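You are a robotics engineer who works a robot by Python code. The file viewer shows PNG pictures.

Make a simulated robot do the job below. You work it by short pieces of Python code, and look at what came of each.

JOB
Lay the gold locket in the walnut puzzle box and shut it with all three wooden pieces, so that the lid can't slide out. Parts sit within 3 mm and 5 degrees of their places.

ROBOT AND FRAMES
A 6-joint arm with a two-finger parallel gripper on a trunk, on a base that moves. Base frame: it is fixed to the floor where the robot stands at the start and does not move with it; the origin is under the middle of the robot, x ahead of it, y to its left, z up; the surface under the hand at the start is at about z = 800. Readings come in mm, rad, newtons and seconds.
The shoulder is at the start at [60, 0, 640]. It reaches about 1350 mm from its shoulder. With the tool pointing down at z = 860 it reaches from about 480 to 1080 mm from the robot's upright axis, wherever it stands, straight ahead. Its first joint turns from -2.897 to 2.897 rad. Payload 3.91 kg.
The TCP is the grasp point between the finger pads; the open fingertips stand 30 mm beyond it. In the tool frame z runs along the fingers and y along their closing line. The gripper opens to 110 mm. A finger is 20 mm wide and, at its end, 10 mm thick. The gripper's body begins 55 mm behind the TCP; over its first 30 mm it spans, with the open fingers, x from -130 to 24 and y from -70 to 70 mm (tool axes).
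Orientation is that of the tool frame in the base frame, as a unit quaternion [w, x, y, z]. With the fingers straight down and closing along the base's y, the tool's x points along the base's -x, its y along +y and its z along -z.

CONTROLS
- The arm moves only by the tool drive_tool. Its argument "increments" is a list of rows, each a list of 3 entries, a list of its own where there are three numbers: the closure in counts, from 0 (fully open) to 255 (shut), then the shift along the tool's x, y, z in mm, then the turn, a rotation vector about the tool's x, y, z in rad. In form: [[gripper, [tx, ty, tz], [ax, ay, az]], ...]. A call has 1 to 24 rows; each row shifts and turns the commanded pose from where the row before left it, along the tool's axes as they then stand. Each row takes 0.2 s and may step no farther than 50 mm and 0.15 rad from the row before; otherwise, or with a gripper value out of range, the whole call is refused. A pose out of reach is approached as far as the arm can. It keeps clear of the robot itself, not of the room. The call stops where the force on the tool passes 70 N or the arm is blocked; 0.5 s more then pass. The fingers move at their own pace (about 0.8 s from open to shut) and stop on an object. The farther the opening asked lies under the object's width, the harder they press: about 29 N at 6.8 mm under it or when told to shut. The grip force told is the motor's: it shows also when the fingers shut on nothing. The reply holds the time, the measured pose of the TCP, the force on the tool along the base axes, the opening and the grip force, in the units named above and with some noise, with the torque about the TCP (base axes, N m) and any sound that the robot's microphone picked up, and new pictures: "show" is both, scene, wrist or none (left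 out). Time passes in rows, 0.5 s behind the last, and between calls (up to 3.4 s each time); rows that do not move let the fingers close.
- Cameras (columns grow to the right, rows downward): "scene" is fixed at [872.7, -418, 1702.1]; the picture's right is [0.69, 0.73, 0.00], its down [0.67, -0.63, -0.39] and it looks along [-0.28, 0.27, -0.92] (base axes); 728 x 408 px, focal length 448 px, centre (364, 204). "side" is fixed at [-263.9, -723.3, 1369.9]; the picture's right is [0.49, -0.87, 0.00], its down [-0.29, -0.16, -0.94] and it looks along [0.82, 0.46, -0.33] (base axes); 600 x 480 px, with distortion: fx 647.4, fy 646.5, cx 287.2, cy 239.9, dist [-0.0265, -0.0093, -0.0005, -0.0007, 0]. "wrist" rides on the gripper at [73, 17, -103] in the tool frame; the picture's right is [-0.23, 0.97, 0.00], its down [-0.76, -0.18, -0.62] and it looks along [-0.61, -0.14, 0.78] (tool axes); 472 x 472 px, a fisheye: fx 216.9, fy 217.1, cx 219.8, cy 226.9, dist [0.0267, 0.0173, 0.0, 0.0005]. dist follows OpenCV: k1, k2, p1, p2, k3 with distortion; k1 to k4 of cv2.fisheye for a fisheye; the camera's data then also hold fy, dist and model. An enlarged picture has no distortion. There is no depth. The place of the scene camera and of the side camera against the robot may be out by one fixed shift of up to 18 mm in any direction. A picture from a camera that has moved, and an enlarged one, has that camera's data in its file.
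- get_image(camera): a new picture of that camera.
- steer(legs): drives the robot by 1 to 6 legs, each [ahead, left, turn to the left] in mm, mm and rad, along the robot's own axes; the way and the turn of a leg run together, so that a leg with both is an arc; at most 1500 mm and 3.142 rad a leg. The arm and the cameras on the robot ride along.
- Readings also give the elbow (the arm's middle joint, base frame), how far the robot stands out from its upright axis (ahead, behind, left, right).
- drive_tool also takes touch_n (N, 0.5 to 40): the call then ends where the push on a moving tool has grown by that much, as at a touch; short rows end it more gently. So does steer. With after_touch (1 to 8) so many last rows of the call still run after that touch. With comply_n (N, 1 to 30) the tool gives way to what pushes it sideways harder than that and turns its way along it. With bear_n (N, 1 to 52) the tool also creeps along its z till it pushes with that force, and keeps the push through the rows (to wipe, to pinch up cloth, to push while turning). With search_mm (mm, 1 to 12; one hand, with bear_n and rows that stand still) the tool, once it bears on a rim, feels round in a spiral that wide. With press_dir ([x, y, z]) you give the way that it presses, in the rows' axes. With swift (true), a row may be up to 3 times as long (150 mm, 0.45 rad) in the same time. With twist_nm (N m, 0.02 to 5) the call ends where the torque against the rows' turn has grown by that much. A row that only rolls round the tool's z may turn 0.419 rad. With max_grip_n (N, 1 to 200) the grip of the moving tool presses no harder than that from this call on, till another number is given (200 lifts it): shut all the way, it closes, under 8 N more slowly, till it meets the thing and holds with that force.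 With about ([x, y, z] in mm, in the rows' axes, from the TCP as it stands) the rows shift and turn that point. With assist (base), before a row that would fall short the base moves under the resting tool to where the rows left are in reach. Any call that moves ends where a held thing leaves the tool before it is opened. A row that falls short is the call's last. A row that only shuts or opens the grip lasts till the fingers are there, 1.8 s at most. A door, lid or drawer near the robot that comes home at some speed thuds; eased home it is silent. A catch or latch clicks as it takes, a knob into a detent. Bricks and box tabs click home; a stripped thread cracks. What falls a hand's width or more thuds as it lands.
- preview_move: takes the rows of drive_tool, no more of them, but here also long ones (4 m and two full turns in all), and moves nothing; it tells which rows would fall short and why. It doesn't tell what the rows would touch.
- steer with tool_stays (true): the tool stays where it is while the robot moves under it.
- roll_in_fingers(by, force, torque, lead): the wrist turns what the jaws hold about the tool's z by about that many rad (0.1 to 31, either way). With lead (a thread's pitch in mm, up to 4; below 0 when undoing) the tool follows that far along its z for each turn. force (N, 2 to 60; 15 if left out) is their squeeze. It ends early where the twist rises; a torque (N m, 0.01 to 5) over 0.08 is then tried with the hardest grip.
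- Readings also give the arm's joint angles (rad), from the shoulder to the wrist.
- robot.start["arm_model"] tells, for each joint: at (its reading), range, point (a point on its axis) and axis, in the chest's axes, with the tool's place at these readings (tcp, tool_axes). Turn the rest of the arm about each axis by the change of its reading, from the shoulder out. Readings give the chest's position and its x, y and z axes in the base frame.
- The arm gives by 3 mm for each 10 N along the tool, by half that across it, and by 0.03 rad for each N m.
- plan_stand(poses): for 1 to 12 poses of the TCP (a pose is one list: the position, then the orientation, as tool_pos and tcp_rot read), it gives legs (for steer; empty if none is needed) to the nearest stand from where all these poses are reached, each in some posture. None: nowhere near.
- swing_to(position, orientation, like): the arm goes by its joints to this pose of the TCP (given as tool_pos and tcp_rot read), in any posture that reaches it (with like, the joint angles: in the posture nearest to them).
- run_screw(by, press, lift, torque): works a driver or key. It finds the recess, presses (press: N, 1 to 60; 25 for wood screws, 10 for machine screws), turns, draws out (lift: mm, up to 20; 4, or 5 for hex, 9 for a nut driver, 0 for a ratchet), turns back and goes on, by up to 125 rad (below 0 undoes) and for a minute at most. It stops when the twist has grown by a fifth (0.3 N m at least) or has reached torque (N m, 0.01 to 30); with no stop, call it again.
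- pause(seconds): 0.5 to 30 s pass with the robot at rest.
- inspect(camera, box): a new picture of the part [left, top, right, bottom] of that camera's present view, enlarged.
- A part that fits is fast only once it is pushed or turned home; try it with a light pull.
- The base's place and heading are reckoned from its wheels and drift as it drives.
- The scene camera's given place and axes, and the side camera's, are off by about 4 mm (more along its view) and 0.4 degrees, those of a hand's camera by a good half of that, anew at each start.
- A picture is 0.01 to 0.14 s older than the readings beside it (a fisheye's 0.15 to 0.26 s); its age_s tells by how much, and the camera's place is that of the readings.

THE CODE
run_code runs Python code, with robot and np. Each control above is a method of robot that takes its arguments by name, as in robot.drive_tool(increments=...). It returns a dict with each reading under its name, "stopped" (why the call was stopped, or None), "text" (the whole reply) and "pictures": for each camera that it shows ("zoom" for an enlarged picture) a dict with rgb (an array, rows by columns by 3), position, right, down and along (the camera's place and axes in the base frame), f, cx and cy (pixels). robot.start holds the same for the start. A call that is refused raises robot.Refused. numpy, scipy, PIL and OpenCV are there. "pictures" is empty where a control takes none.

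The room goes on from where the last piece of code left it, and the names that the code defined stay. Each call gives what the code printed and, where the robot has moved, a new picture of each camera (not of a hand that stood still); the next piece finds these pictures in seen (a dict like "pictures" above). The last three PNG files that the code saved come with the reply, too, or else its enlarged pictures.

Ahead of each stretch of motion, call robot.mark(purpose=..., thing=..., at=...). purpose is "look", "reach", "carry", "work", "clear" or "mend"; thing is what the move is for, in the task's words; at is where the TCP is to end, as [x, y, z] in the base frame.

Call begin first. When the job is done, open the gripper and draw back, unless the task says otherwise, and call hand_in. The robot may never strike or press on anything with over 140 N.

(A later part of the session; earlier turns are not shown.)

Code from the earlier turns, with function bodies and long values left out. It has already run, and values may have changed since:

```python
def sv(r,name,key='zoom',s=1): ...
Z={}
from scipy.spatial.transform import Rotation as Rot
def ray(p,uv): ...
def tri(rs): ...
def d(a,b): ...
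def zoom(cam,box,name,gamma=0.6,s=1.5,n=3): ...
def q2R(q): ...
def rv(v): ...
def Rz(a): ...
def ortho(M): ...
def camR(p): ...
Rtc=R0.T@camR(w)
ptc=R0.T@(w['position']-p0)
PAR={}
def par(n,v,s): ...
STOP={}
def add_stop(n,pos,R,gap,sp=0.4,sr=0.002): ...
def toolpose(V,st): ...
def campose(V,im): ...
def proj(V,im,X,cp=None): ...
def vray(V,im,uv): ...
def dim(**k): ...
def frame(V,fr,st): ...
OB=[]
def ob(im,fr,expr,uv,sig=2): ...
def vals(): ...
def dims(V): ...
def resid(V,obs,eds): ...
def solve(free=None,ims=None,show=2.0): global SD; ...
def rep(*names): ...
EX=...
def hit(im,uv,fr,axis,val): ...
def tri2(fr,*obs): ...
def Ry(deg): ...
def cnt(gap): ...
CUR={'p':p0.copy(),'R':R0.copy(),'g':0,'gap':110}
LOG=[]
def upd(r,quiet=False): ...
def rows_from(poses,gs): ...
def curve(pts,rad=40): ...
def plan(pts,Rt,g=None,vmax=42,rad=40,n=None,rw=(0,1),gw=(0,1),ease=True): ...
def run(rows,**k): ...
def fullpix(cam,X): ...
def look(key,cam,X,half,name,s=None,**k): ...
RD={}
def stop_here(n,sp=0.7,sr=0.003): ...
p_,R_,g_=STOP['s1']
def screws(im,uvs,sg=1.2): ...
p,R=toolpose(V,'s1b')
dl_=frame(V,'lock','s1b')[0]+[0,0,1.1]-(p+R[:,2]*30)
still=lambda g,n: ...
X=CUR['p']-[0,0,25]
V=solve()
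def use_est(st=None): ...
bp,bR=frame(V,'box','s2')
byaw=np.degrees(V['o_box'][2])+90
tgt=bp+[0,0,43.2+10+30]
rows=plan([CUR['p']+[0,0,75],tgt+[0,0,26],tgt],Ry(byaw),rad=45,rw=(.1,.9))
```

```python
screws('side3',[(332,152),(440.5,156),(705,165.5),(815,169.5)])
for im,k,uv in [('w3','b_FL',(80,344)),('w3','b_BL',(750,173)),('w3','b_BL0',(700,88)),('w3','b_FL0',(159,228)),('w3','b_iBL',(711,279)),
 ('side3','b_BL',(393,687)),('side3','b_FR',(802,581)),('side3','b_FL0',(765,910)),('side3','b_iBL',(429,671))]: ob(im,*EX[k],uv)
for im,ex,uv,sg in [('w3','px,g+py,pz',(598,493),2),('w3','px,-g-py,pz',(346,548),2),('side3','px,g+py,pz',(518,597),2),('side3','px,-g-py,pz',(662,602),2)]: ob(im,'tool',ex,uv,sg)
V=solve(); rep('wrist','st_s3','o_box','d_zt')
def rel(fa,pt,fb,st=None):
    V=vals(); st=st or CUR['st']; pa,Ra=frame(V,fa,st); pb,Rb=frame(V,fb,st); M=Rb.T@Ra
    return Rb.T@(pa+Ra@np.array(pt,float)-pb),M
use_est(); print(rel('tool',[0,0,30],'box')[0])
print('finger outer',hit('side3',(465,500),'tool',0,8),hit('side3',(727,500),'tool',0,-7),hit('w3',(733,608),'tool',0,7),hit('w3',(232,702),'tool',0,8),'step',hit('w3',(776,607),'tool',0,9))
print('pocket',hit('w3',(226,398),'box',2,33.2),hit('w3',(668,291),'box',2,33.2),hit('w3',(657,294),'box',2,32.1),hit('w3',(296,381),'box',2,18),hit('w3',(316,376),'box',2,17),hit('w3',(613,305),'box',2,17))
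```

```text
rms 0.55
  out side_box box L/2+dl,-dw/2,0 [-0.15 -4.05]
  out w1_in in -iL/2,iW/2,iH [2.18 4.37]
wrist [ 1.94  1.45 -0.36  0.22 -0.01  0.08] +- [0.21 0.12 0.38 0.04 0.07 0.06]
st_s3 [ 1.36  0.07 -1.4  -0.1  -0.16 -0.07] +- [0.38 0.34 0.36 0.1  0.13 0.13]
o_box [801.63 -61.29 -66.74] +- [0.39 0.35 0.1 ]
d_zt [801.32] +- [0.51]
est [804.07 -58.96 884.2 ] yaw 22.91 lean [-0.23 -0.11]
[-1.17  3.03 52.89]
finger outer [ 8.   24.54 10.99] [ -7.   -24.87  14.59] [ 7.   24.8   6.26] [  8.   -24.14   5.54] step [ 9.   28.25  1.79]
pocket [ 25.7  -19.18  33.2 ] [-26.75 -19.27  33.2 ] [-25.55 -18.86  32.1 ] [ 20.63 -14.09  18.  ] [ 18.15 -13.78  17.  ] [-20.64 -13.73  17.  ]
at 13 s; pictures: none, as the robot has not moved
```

```python
bp,bR=frame(V,'box','s3'); byaw=np.degrees(V['o_box'][2])+90
tgt=bp+[0,0,19.7+30]
rows=plan([bp+[0,0,43+30],tgt],Ry(byaw),rad=6,n=9,rw=(0,.35))
robot.mark(purpose='carry',thing='gold locket',at=tgt.tolist())
r=run(rows+still(255,3),touch_n=4); print(tgt,byaw)
stop_here('s4')
look('w4','wrist',bp+[0,0,35],80,'a.png',gamma=.5); look('side4','side',bp+[0,0,60],42,'b.png');
```

```text
t 16.0 pos [800.6 -63.8 850.8] yaw 23.32 lean [-0.16  0.2 ] gap 26.8 grip 8.4 F [-0.2, -0.2, -0.5] T [-0.01, 0.03, 0.0] stopped None ['mean force: [-0.12, -0.46, -0.39]']
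[801.63 -61.29 851.02] 23.26436454845492
cam-derived minus reading [ 0.72 -0.76 -0.94] [ 0.15 -0.22  0.07]
at 16 s; pictures: scene, wrist, side, a.png, b.png
```

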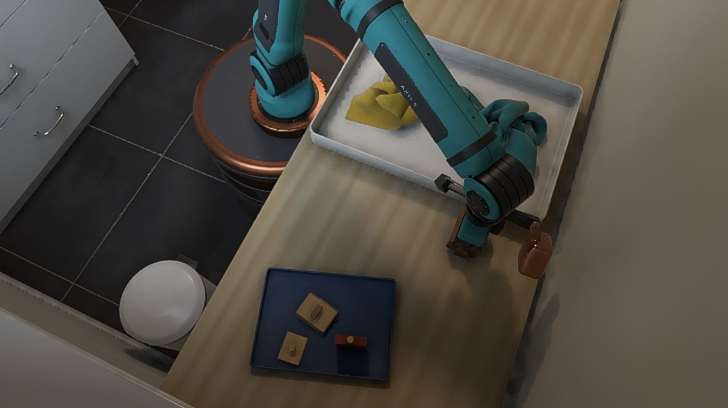

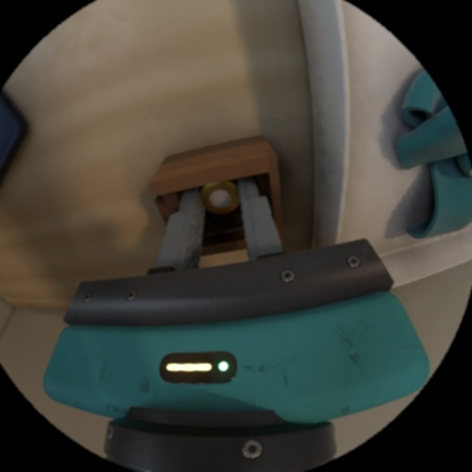

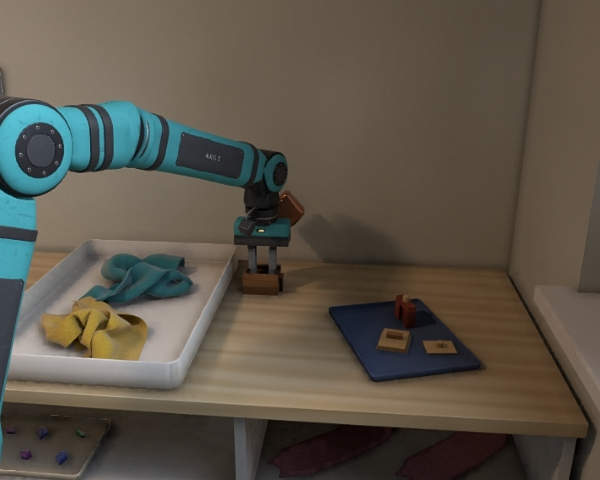

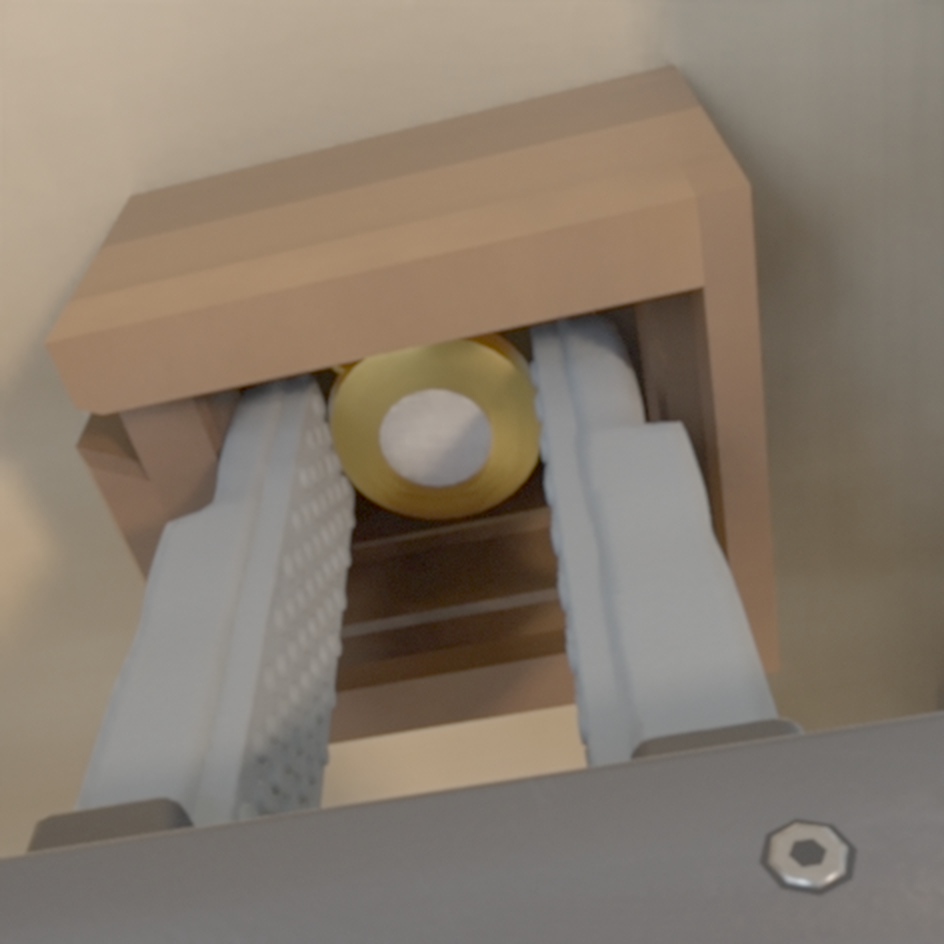

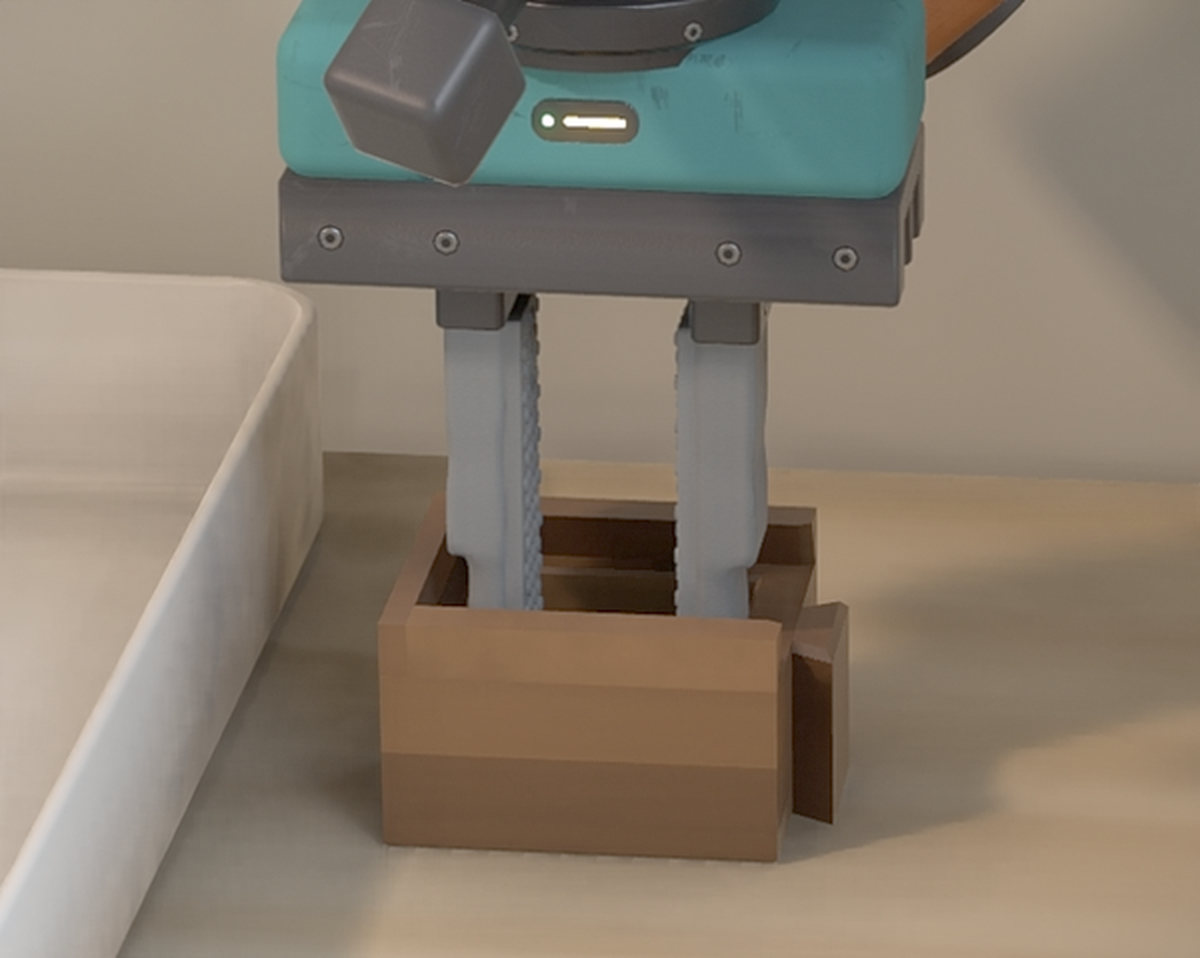

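```python
screws('side4',[(330,237.5),(446,242),(728.5,253.5),(846,258.5)])
for im,k,uv in [('w4','b_FL',(46,346)),('w4','b_BL',(750,183)),('w4','b_BL0',(672,65)),('w4','b_FL0',(131,196)),('w4','b_iBL',(704,288)),
 ('side4','b_BL',(379,623)),('side4','b_FR',(817,508)),('side4','b_FL0',(777,862)),('side4','b_iBL',(416,604))]: ob(im,*EX[k],uv)
V=solve(); rep('wrist','st_s4','o_box','d_zt'); use_est(); print(rel('tool',[0,0,30],'box')[0])
```

```text
rms 0.55
  out w1_in in -iL/2,iW/2,iH [2.16 4.38]
wrist [ 1.93  1.46 -0.4   0.22  0.    0.09] +- [0.21 0.12 0.38 0.04 0.07 0.06]
st_s4 [-0.36  1.13  0.8  -0.03  0.07 -0.1 ] +- [0.34 0.31 0.34 0.1  0.13 0.13]
o_box [801.72 -61.48 -66.74] +- [0.35 0.31 0.09]
d_zt [801.13] +- [0.48]
est [800.96 -63.44 850.66] yaw 23.28 lean [-0.01  0.32]
[ 1.35 -1.41 19.53]
at 16 s; pictures: none, as the robot has not moved
```

```python
bp,bR=frame(V,'box','s4'); tgt=CUR['p']+bR@[-0.8,0.9,0]
robot.mark(purpose='clear',thing='gold locket',at=tgt.tolist())
rows=plan([tgt],CUR['R'],n=2)
r=run(rows+still(cnt(30),3)); print(tgt)
stop_here('s5')
look('w5','wrist',bp+[0,0,35],80,'a.png',gamma=.5); look('side5','side',bp+[0,0,60],42,'b.png');
```

```text
t 17.1 pos [801.  -63.3 849.3] yaw 23.43 lean [ 0.25 -0.07] gap 29.8 grip 0.2 F [0.3, 0.0, 0.4] T [0.02, -0.02, -0.02] stopped None ['mean force: [0.01, 0.22, 0.38]']
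[801.47 -62.35 850.66]
cam-derived minus reading [-0.29 -0.4   0.87] [ 0.11 -0.04 -0.04]
at 17 s; pictures: scene, wrist, side, a.png, b.png
```

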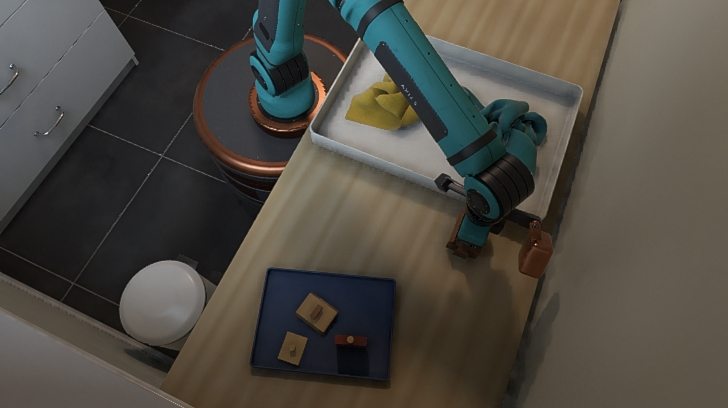

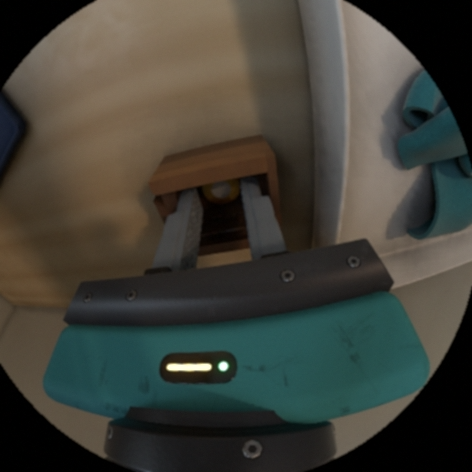

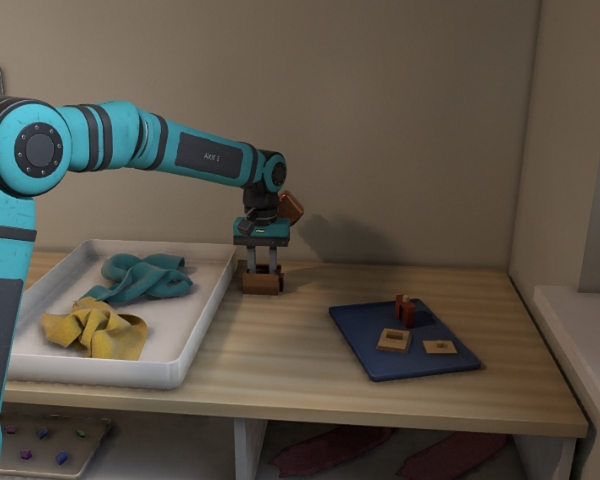

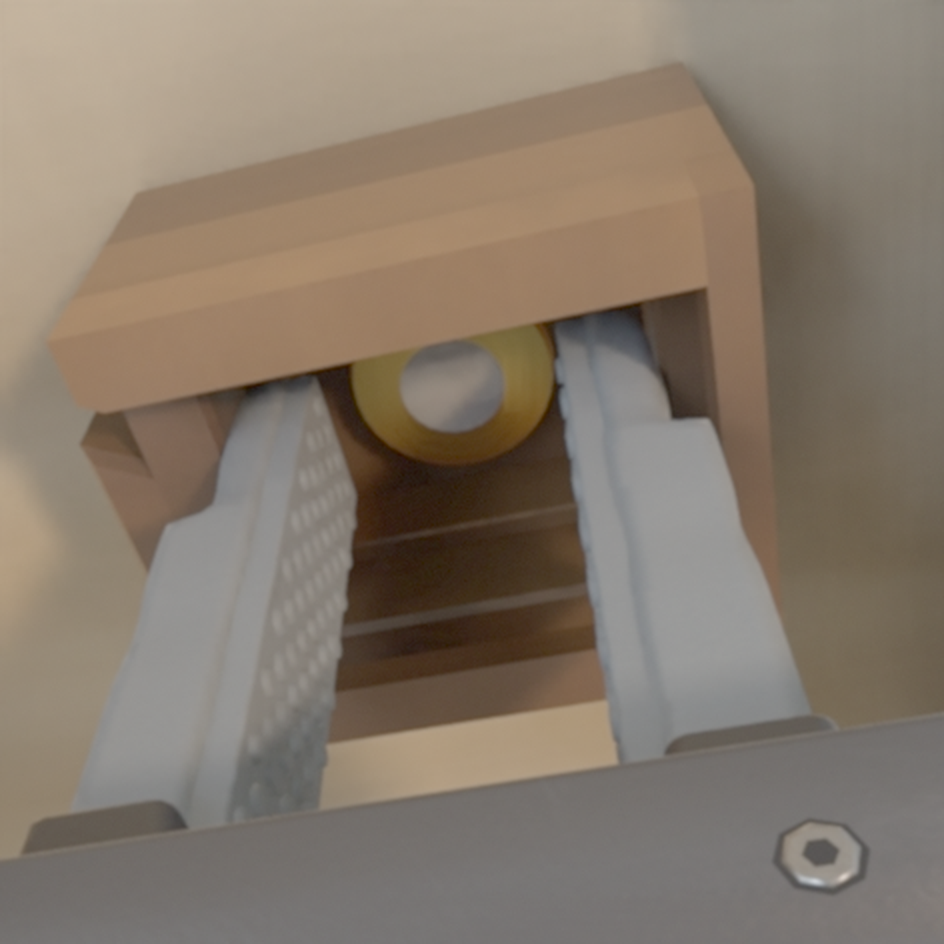

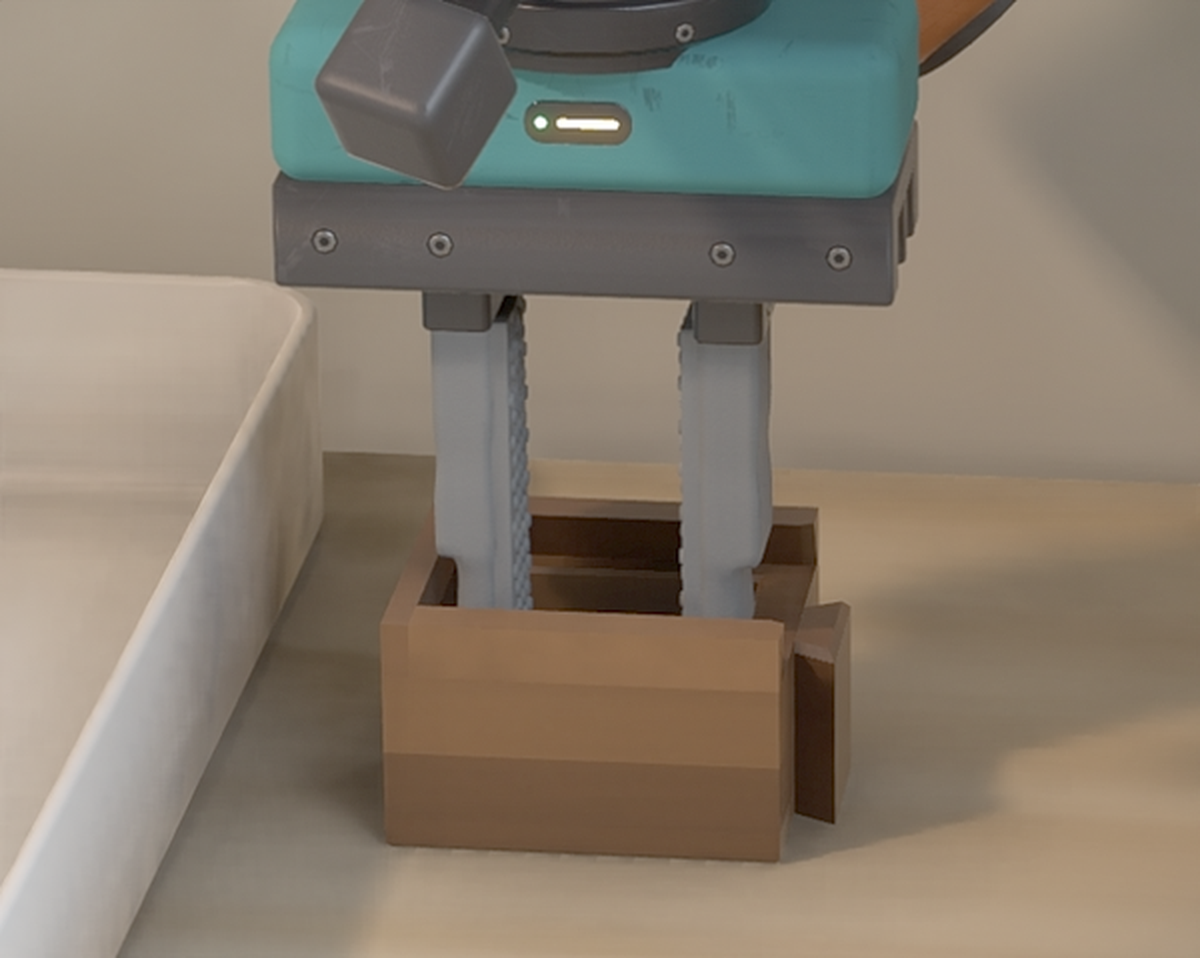

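```python
screws('side5',[(324,240.5),(440,244),(722,254),(839,258)])
V=solve(free=['st_s5'],ims=['side5']); use_est()
ip,iR=frame(V,'in','s5'); iyaw=np.degrees(V['o_in'][2])+90
tgt=ip+[0,0,3.5+22+30]
up=CUR['p']+[0,0,75]
robot.mark(purpose='reach',thing='inner wooden cover',at=(ip+[0,0,34.5]).tolist())
CUR['g']=cnt(24)
rows=plan([up,np.r_[tgt[:2],up[2]],tgt],Ry(iyaw),rad=42,rw=(.15,.9),n=17)
r=run(still(cnt(24),2)+rows+still(cnt(24),5)); print(tgt,iyaw)
stop_here('s6')
look('w6','wrist',ip+[0,0,10],62,'a.png'); look('side6','side',ip+[0,0,60],48,'b.png');look('sc6','scene',bp+[0,0,25],31,'c.png',s=2.4,gamma=.45,n=6);look('side6b','side',bp+[0,0,22],26,None);
```

```text
rms 0.24
est [800.48 -62.89 850.61] yaw 23.35 lean [0.28 0.01]
t 23.0 pos [ 727.8 -464.8  860.3] yaw 28.96 lean [-0.17  0.19] gap 24.4 grip 0.1 F [0.5, -0.6, -0.3] T [0.01, 0.01, 0.0] stopped None ['mean force: [-0.08, 0.03, 0.0]']
[ 726.61 -464.51  859.89] 29.21583518289529
cam-derived minus reading [0.7  0.07 0.77] [0.14 0.04 0.13]
at 23 s; pictures: scene, wrist, side, a.png, b.png, c.png
```

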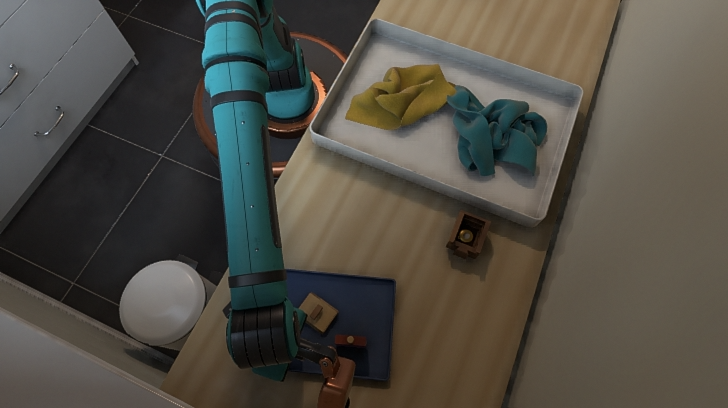

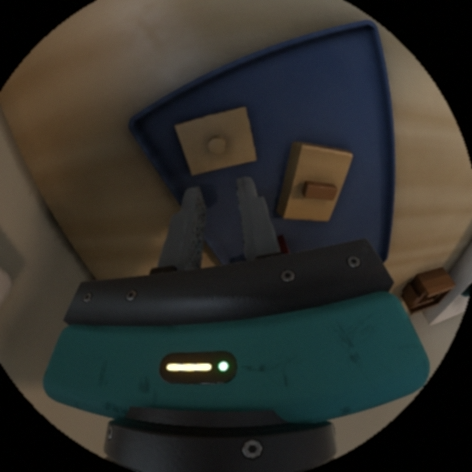

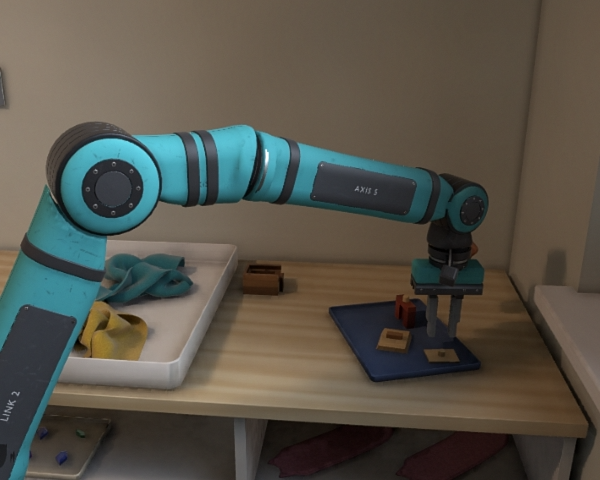

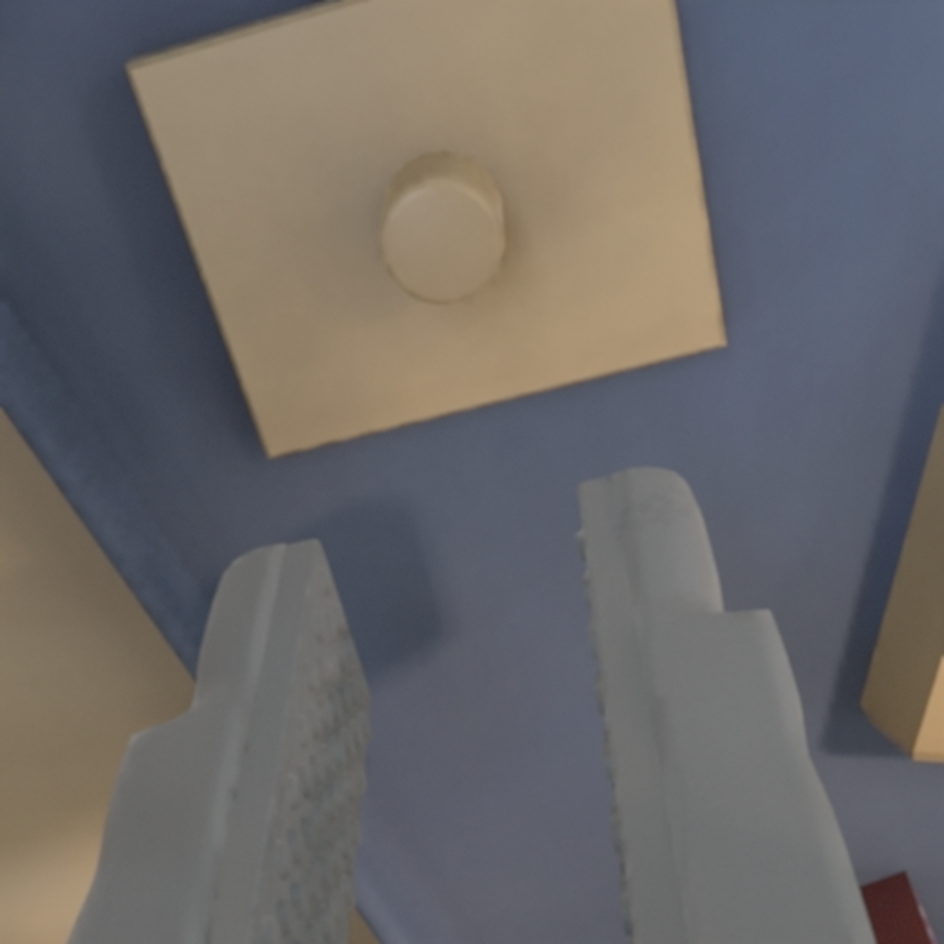

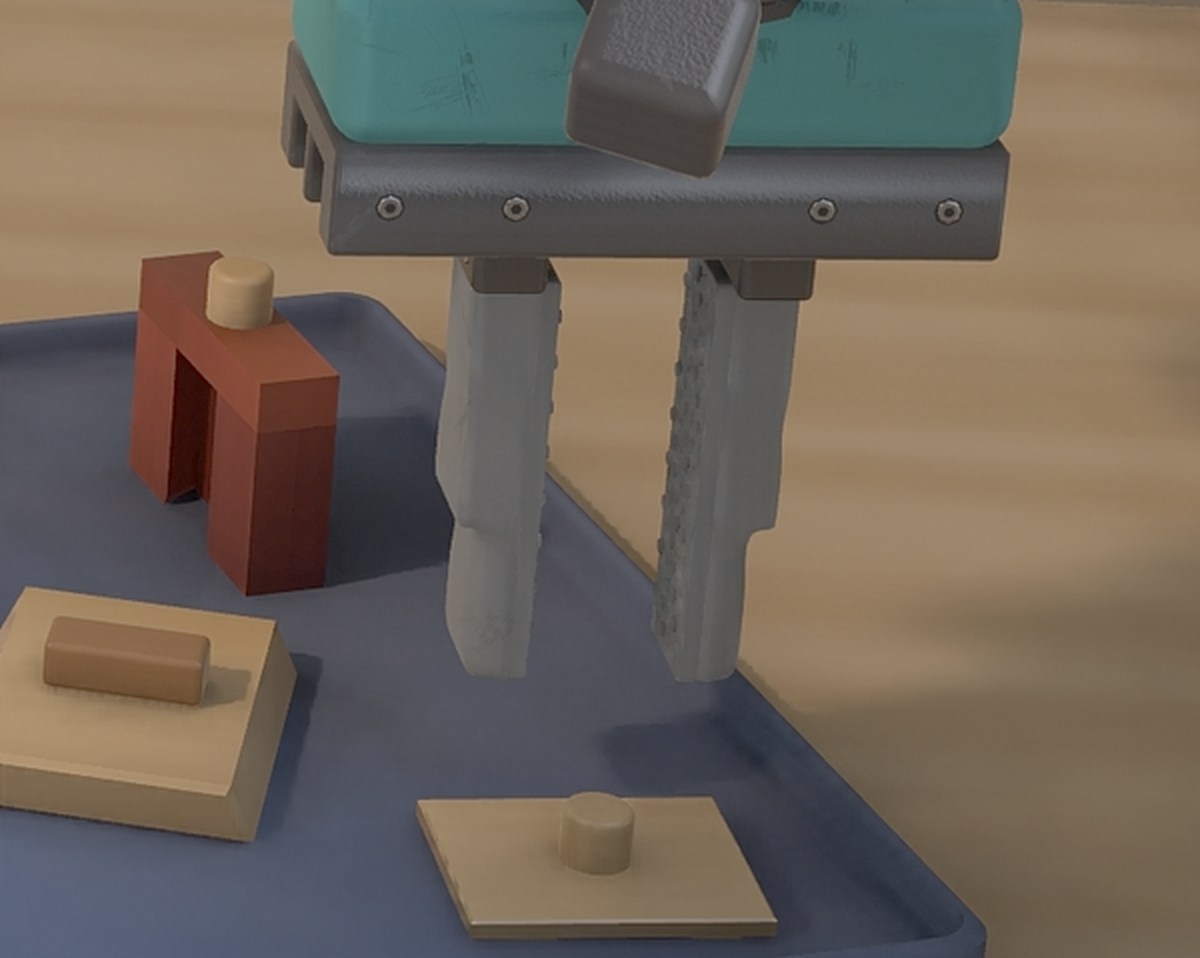

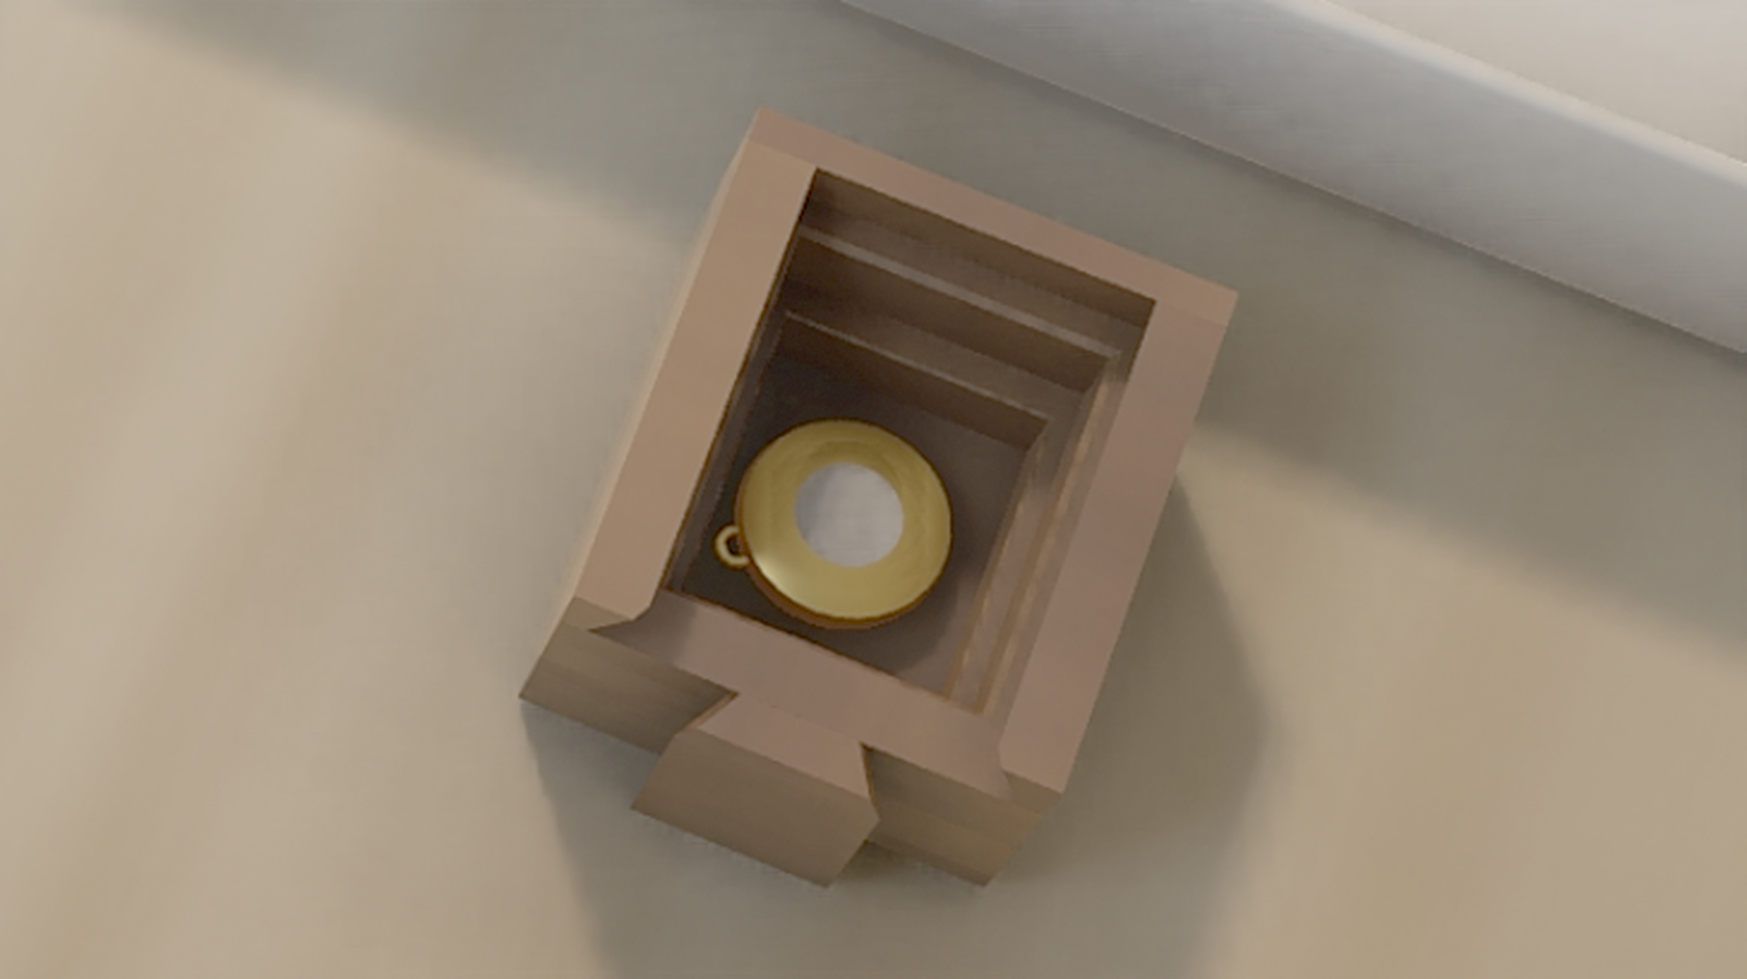

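```python
screws('side6',[(389,207),(515.5,208.5),(822.5,211),(948.5,212)])
for im,k,uv in [('w6','i_BL',(126,69)),('w6','i_BR',(269,459)),('w6','i_TR',(728,346)),('side6','i_TL',(471,922)),('side6','i_BL',(777,921)),('side6','i_TR',(417,801)),('side6','i_BR',(713,798)),('side6','k_TR',(143,260)),('side6','k_BL',(340,376))]: ob(im,*EX[k],uv)
for im,ex,uv,sg in [('w6','px,g+py,pz',(577,484),2),('w6','px,-g-py,pz',(320,538),2),('side6','px,g+py,pz',(526,677),2),('side6','px,-g-py,pz',(676,682),2)]: ob(im,'tool',ex,uv,sg)
par('o_box2',PAR['o_box'][0],[20,20,.3])
def boxobs(fr,im,d):
    for k,uv in d.items(): ob(im,fr,EX['b_'+k][1],uv)
boxobs('box2','sc6',dict(BL=(762,107),BR=(1238,293),FR=(1062,792),FL=(575,596),FL0=(519,696),FR0=(989,885),iBL=(817,169),iBR=(1156,301),dL0=(632,807),dR0=(829,887)))
V=solve(); rep('wrist','st_s6','o_box','o_box2','o_in','d_zt'); use_est(); print(rel('tool',[0,0,30],'in')[0]); print({k:round(float(v),2) for k,v in dims(V).items()})
```

```text
rms 7.19
  out side_lid in -iL/2,-iW/2,iH [ 1.76 15.08]
  out side_lid in -iL/2,iW/2,iH [ 1.71 14.72]
  out sc_in in iL/2,iW/2,iH [-4.94  2.2 ]
  out side_lid in iL/2,iW/2,iH [ 6.   16.02]
  out side_lid in iL/2,-iW/2,iH [ 4.4  16.43]
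  out sc_in in 0,0,iH+iK [-7.02  0.35]
  out side_lid in 0,0,iH+iK [7.04 1.26]
  out sc_lid lid -lL/2,lW/2,lH [4.24 0.24]
  out w0_f2 tool -px,g+py,pz [ -0.43 -10.45]
  out w1_in in iL/2,iW/2,iH [ 1.   -5.09]
  out w2 lock 0,0,oH [ -0.19 -27.44]
  out side6 tool sx,sy2,sz [ 3.43 -0.37]
  out side6 tool sx,-sy1,sz [-2.99 -0.69]
  out side6 tool sx,-sy2,sz [-4.56 -0.62]
  out w6 in iL/2,-iW/2,iH [ 27.98 145.21]
  out w6 in iL/2,iW/2,iH [ 10.74 112.56]
  out w6 in -iL/2,iW/2,iH [ -0.48 131.08]
  out side6 in -iL/2,-iW/2,iH [-18.4  -77.26]
  out side6 in iL/2,-iW/2,iH [-22.56 -75.14]
  out side6 in -iL/2,iW/2,iH [-10.93 -73.59]
  out side6 in iL/2,iW/2,iH [-15.33 -69.52]
  out side6 tool px,g+py,pz [ -6.78 -10.04]
  out side6 tool px,-g-py,pz [ -6.71 -13.85]
wrist [ 1.94  1.73 -0.8   0.2   0.01  0.32] +- [0.21 0.12 0.37 0.04 0.07 0.06]
st_s6 [ 8.61  3.1  -3.87  0.63 -0.8  -0.04] +- [0.55 0.41 0.42 0.1  0.15 0.15]
o_box [800.04 -63.36 -67.22] +- [0.33 0.29 0.09]
o_box2 [800.2  -63.79 -67.19] +- [0.35 0.31 0.12]
o_in [ 720.82 -466.77  -61.45] +- [0.51 0.4  0.16]
d_zt [801.81] +- [0.46]
est [ 737.1  -461.63  857.2 ] yaw 29.06 lean [0.6  0.96]
[ 2.97 17.28 20.9 ]
{'zt': 801.81, 'ztr': 4.5, 'L': 71.94, 'W': 63.79, 'H': 43.14, 'tb': 5.2, 'Wi': 45.24, 'dl': 8.21, 'dw': 27.02, 'kT': 15.66, 'kW': 55.85, 'kH': 43.36, 'kK': 9.91, 'iL': 51.55, 'iW': 40.92, 'iH': 1.96, 'iK': 12.31, 'lL': 62.51, 'lW': 44.8, 'lH': 10.01, 'oH': 7.83, 'sx': 23.26, 'sy1': 25.28, 'sy2': 46.1, 'sz': -64.67, 'px': 9.64, 'py': 0.89, 'pz': 29.81, 'fx': 5.5, 'fy': 16.5, 'fz': -49.42}
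at 23 s; pictures: none, as the robot has not moved
```

```python
par('o_in2',PAR['o_in'][0],[60,60,.5])
OB[:]=[((o[0],'in2')+o[2:]) if (o[0] in('w6','side6') and o[1]=='in') else o for o in OB]
V=solve(); rep('wrist','st_s6','o_box','o_box2','o_in','o_in2','d_zt'); use_est(); print(rel('tool',[0,0,30],'in2')[0]); print({k:round(float(v),2) for k,v in dims(V).items()})
print(LOG[-1]['text'])
Z['w6b']=zoom('wrist',[165,92,270,190],'a.png',s=2); Z['w6b']['stop']='s6'
Z['w6c']=zoom('wrist',[265,130,365,232],'b.png',s=2); Z['w6c']['stop']='s6'
for k in EX:
    if k[0]=='l' and k!='lock':
        p,R=frame(V,'lid','s6'); print(k,proj(V,Z['w6c'],p+R@np.array(eval(EX[k][1],{},dims(V)))))
    if k[0]=='i':
        p,R=frame(V,'in2','s6'); print(k,proj(V,Z['w6b'],p+R@np.array(eval(EX[k][1],{},dims(V)))))
```

```text
rms 0.55
  out side_box box L/2+dl,-dw/2,0 [-0.22 -4.49]
  out w1_in in -iL/2,iW/2,iH [2.37 4.61]
wrist [ 1.82  1.44 -0.29  0.24  0.03  0.08] +- [0.2  0.11 0.37 0.04 0.07 0.06]
st_s6 [-0.34 -0.28 -0.47 -0.17  0.01 -0.07] +- [0.49 0.4  0.39 0.09 0.14 0.15]
o_box [801.77 -61.52 -66.7 ] +- [0.33 0.28 0.09]
o_box2 [801.96 -61.85 -66.63] +- [0.34 0.3  0.12]
o_in [ 726.91 -464.5   -60.76] +- [0.46 0.4  0.15]
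o_in2 [ 699.37 -475.91  -59.6 ] +- [0.5  0.42 0.23]
d_zt [801.14] +- [0.45]
est [ 728.15 -465.01  860.6 ] yaw 29.02 lean [-0.22  0.17]
[ 5.02 30.29 26.15]
{'zt': 801.14, 'ztr': 3.3, 'L': 71.86, 'W': 63.83, 'H': 43.14, 'tb': 5.2, 'Wi': 45.26, 'dl': 8.11, 'dw': 26.99, 'kT': 15.61, 'kW': 55.95, 'kH': 43.3, 'kK': 9.85, 'iL': 51.16, 'iW': 40.94, 'iH': 3.52, 'iK': 9.94, 'lL': 62.57, 'lW': 44.8, 'lH': 9.85, 'oH': 8.07, 'sx': 23.21, 'sy1': 25.19, 'sy2': 45.95, 'sz': -64.25, 'px': 9.66, 'py': 0.76, 'pz': 29.77, 'fx': 5.5, 'fy': 16.59, 'fz': -48.88}
t: 23.0
tool_pos: [727.8, -464.8, 860.3]
tcp_rot: [-0.001, -0.25, 0.968, 0.002]
contact_force: [0.5, -0.6, -0.3]
mean force: [-0.08, 0.03, 0.0]
torque: [0.01, 0.01, 0.0]
finger_gap: 24.4
gripper_force: 0.1
joint angles: [0.609, 0.394, 0.0, 1.443, 0.002, 1.306, -1.115]
elbow: [283.4, -153.1, 1170.6]
joints allow a turn about the tool's z of: [4.014, -1.745]
robot x, y, heading: [2.1, 0.8, 0.002]
stands out: [883.0, 305.0, 305.0, 531.0]
chest position: [61.9, -1.0, 639.0]
chest axes: [[1.0, 0.0, -0.0041], [0.0, 1.0, 0.0022], [0.0041, -0.0022, 1.0]]
i_TL [714.91 195.21]
i_TR [791.11 687.37]
i_BR [273.53 816.23]
i_BL [111.85 374.66]
i_knob [468.66 575.23]
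l_T [759.9  301.74]
l_R [501.46 824.28]
l_B [137.96 805.37]
l_L [301.76 271.77]
at 23 s; pictures: a.png, b.png
```

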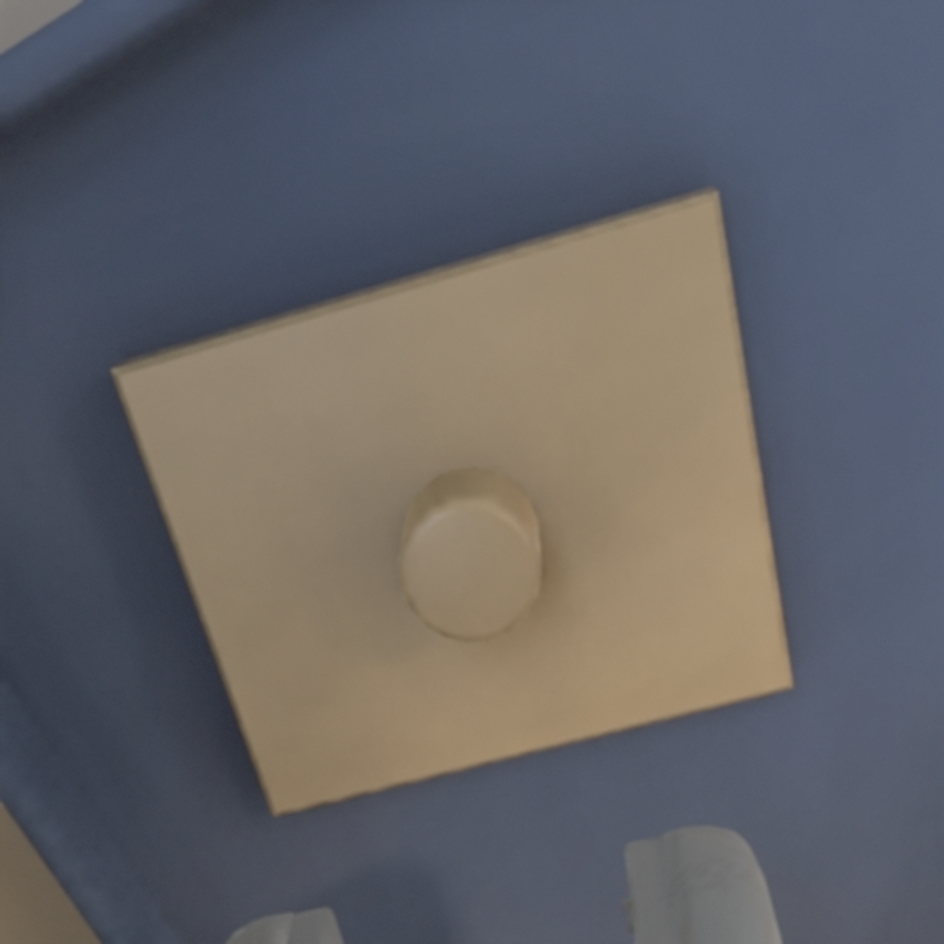

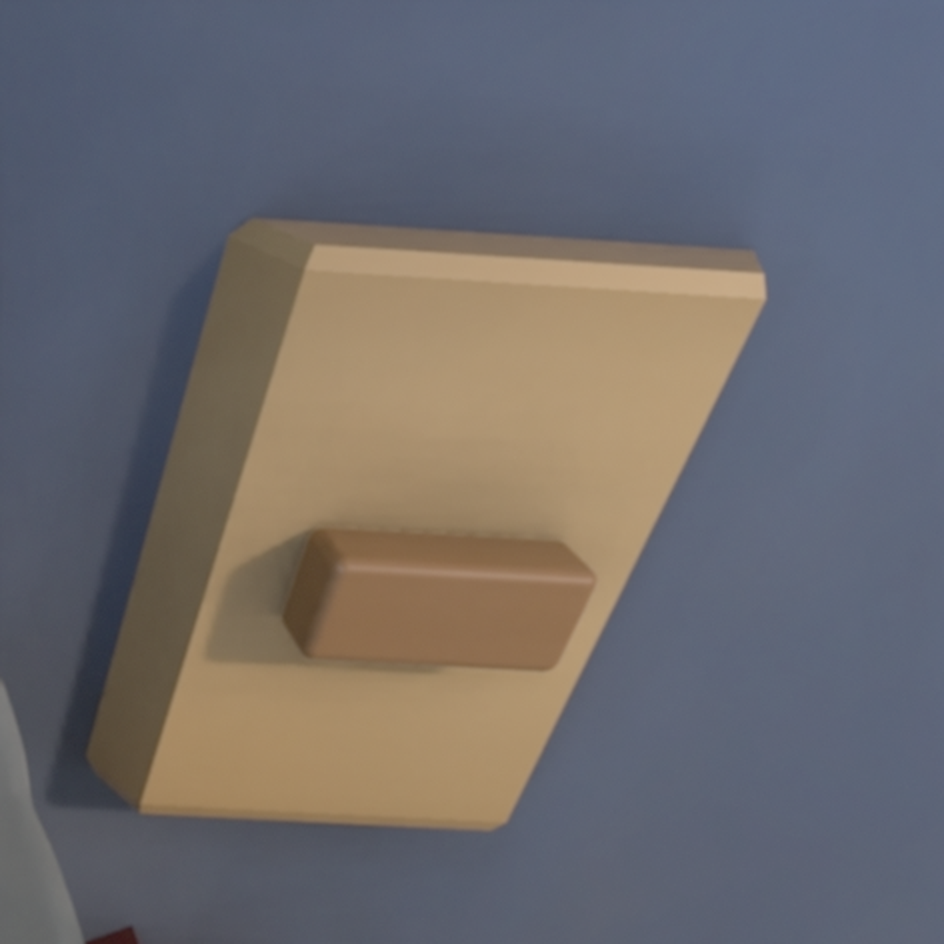

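```python
for k,uv in dict(i_TL=(719,193),i_TR=(794,687),i_BR=(274,817),i_BL=(110,374)).items(): ob('w6b','in2',EX[k][1],uv)
for k,uv in dict(l_T=(766,300),l_R=(506,823),l_B=(139,803),l_L=(304,269)).items(): ob('w6c',*EX[k],uv)
V=solve(); rep('wrist','st_s6','o_in2'); use_est()
ip,iR=frame(V,'in2','s6'); iyaw=np.degrees(V['o_in2'][2])+90
tgt=ip+[0,0,3.5+1.5+30]
robot.mark(purpose='reach',thing='inner wooden cover',at=tgt.tolist())
rows=plan([tgt+[0,0,17],tgt],Ry(iyaw),rad=8,rw=(0,.6),n=8)
r=run(rows+still(CUR['g'],4),touch_n=5); print(tgt,iyaw)
stop_here('s7')
look('w7','wrist',ip+[0,0,6],60,'a.png'); look('side7','side',ip+[0,0,55],48,'b.png');
```

```text
rms 0.56
  out side_box box L/2+dl,-dw/2,0 [-0.21 -4.44]
  out w1_in in -iL/2,iW/2,iH [2.71 4.64]
wrist [ 1.79  1.46 -0.28  0.25  0.03  0.09] +- [0.2  0.11 0.37 0.04 0.07 0.06]
st_s6 [-0.12 -0.27 -0.62 -0.21  0.   -0.09] +- [0.43 0.39 0.37 0.07 0.12 0.11]
o_in2 [ 699.48 -475.88  -59.61] +- [0.45 0.41 0.16]
est [ 728.37 -465.    860.45] yaw 29.00 lean [-0.21  0.12]
t 25.9 pos [ 700.1 -475.7  837.2] yaw 30.38 lean [-0.03  0.11] gap 24.4 grip 0.2 F [-0.2, 0.3, 0.0] T [-0.02, 0.02, 0.0] stopped None ['mean force: [0.19, 0.41, 0.25]']
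[ 699.48 -475.88  839.51] 30.389497953633374
cam-derived minus reading [0.03 0.66 1.66] [ 0.07 -0.1   0.15]
at 26 s; pictures: scene, wrist, side, a.png, b.png
```

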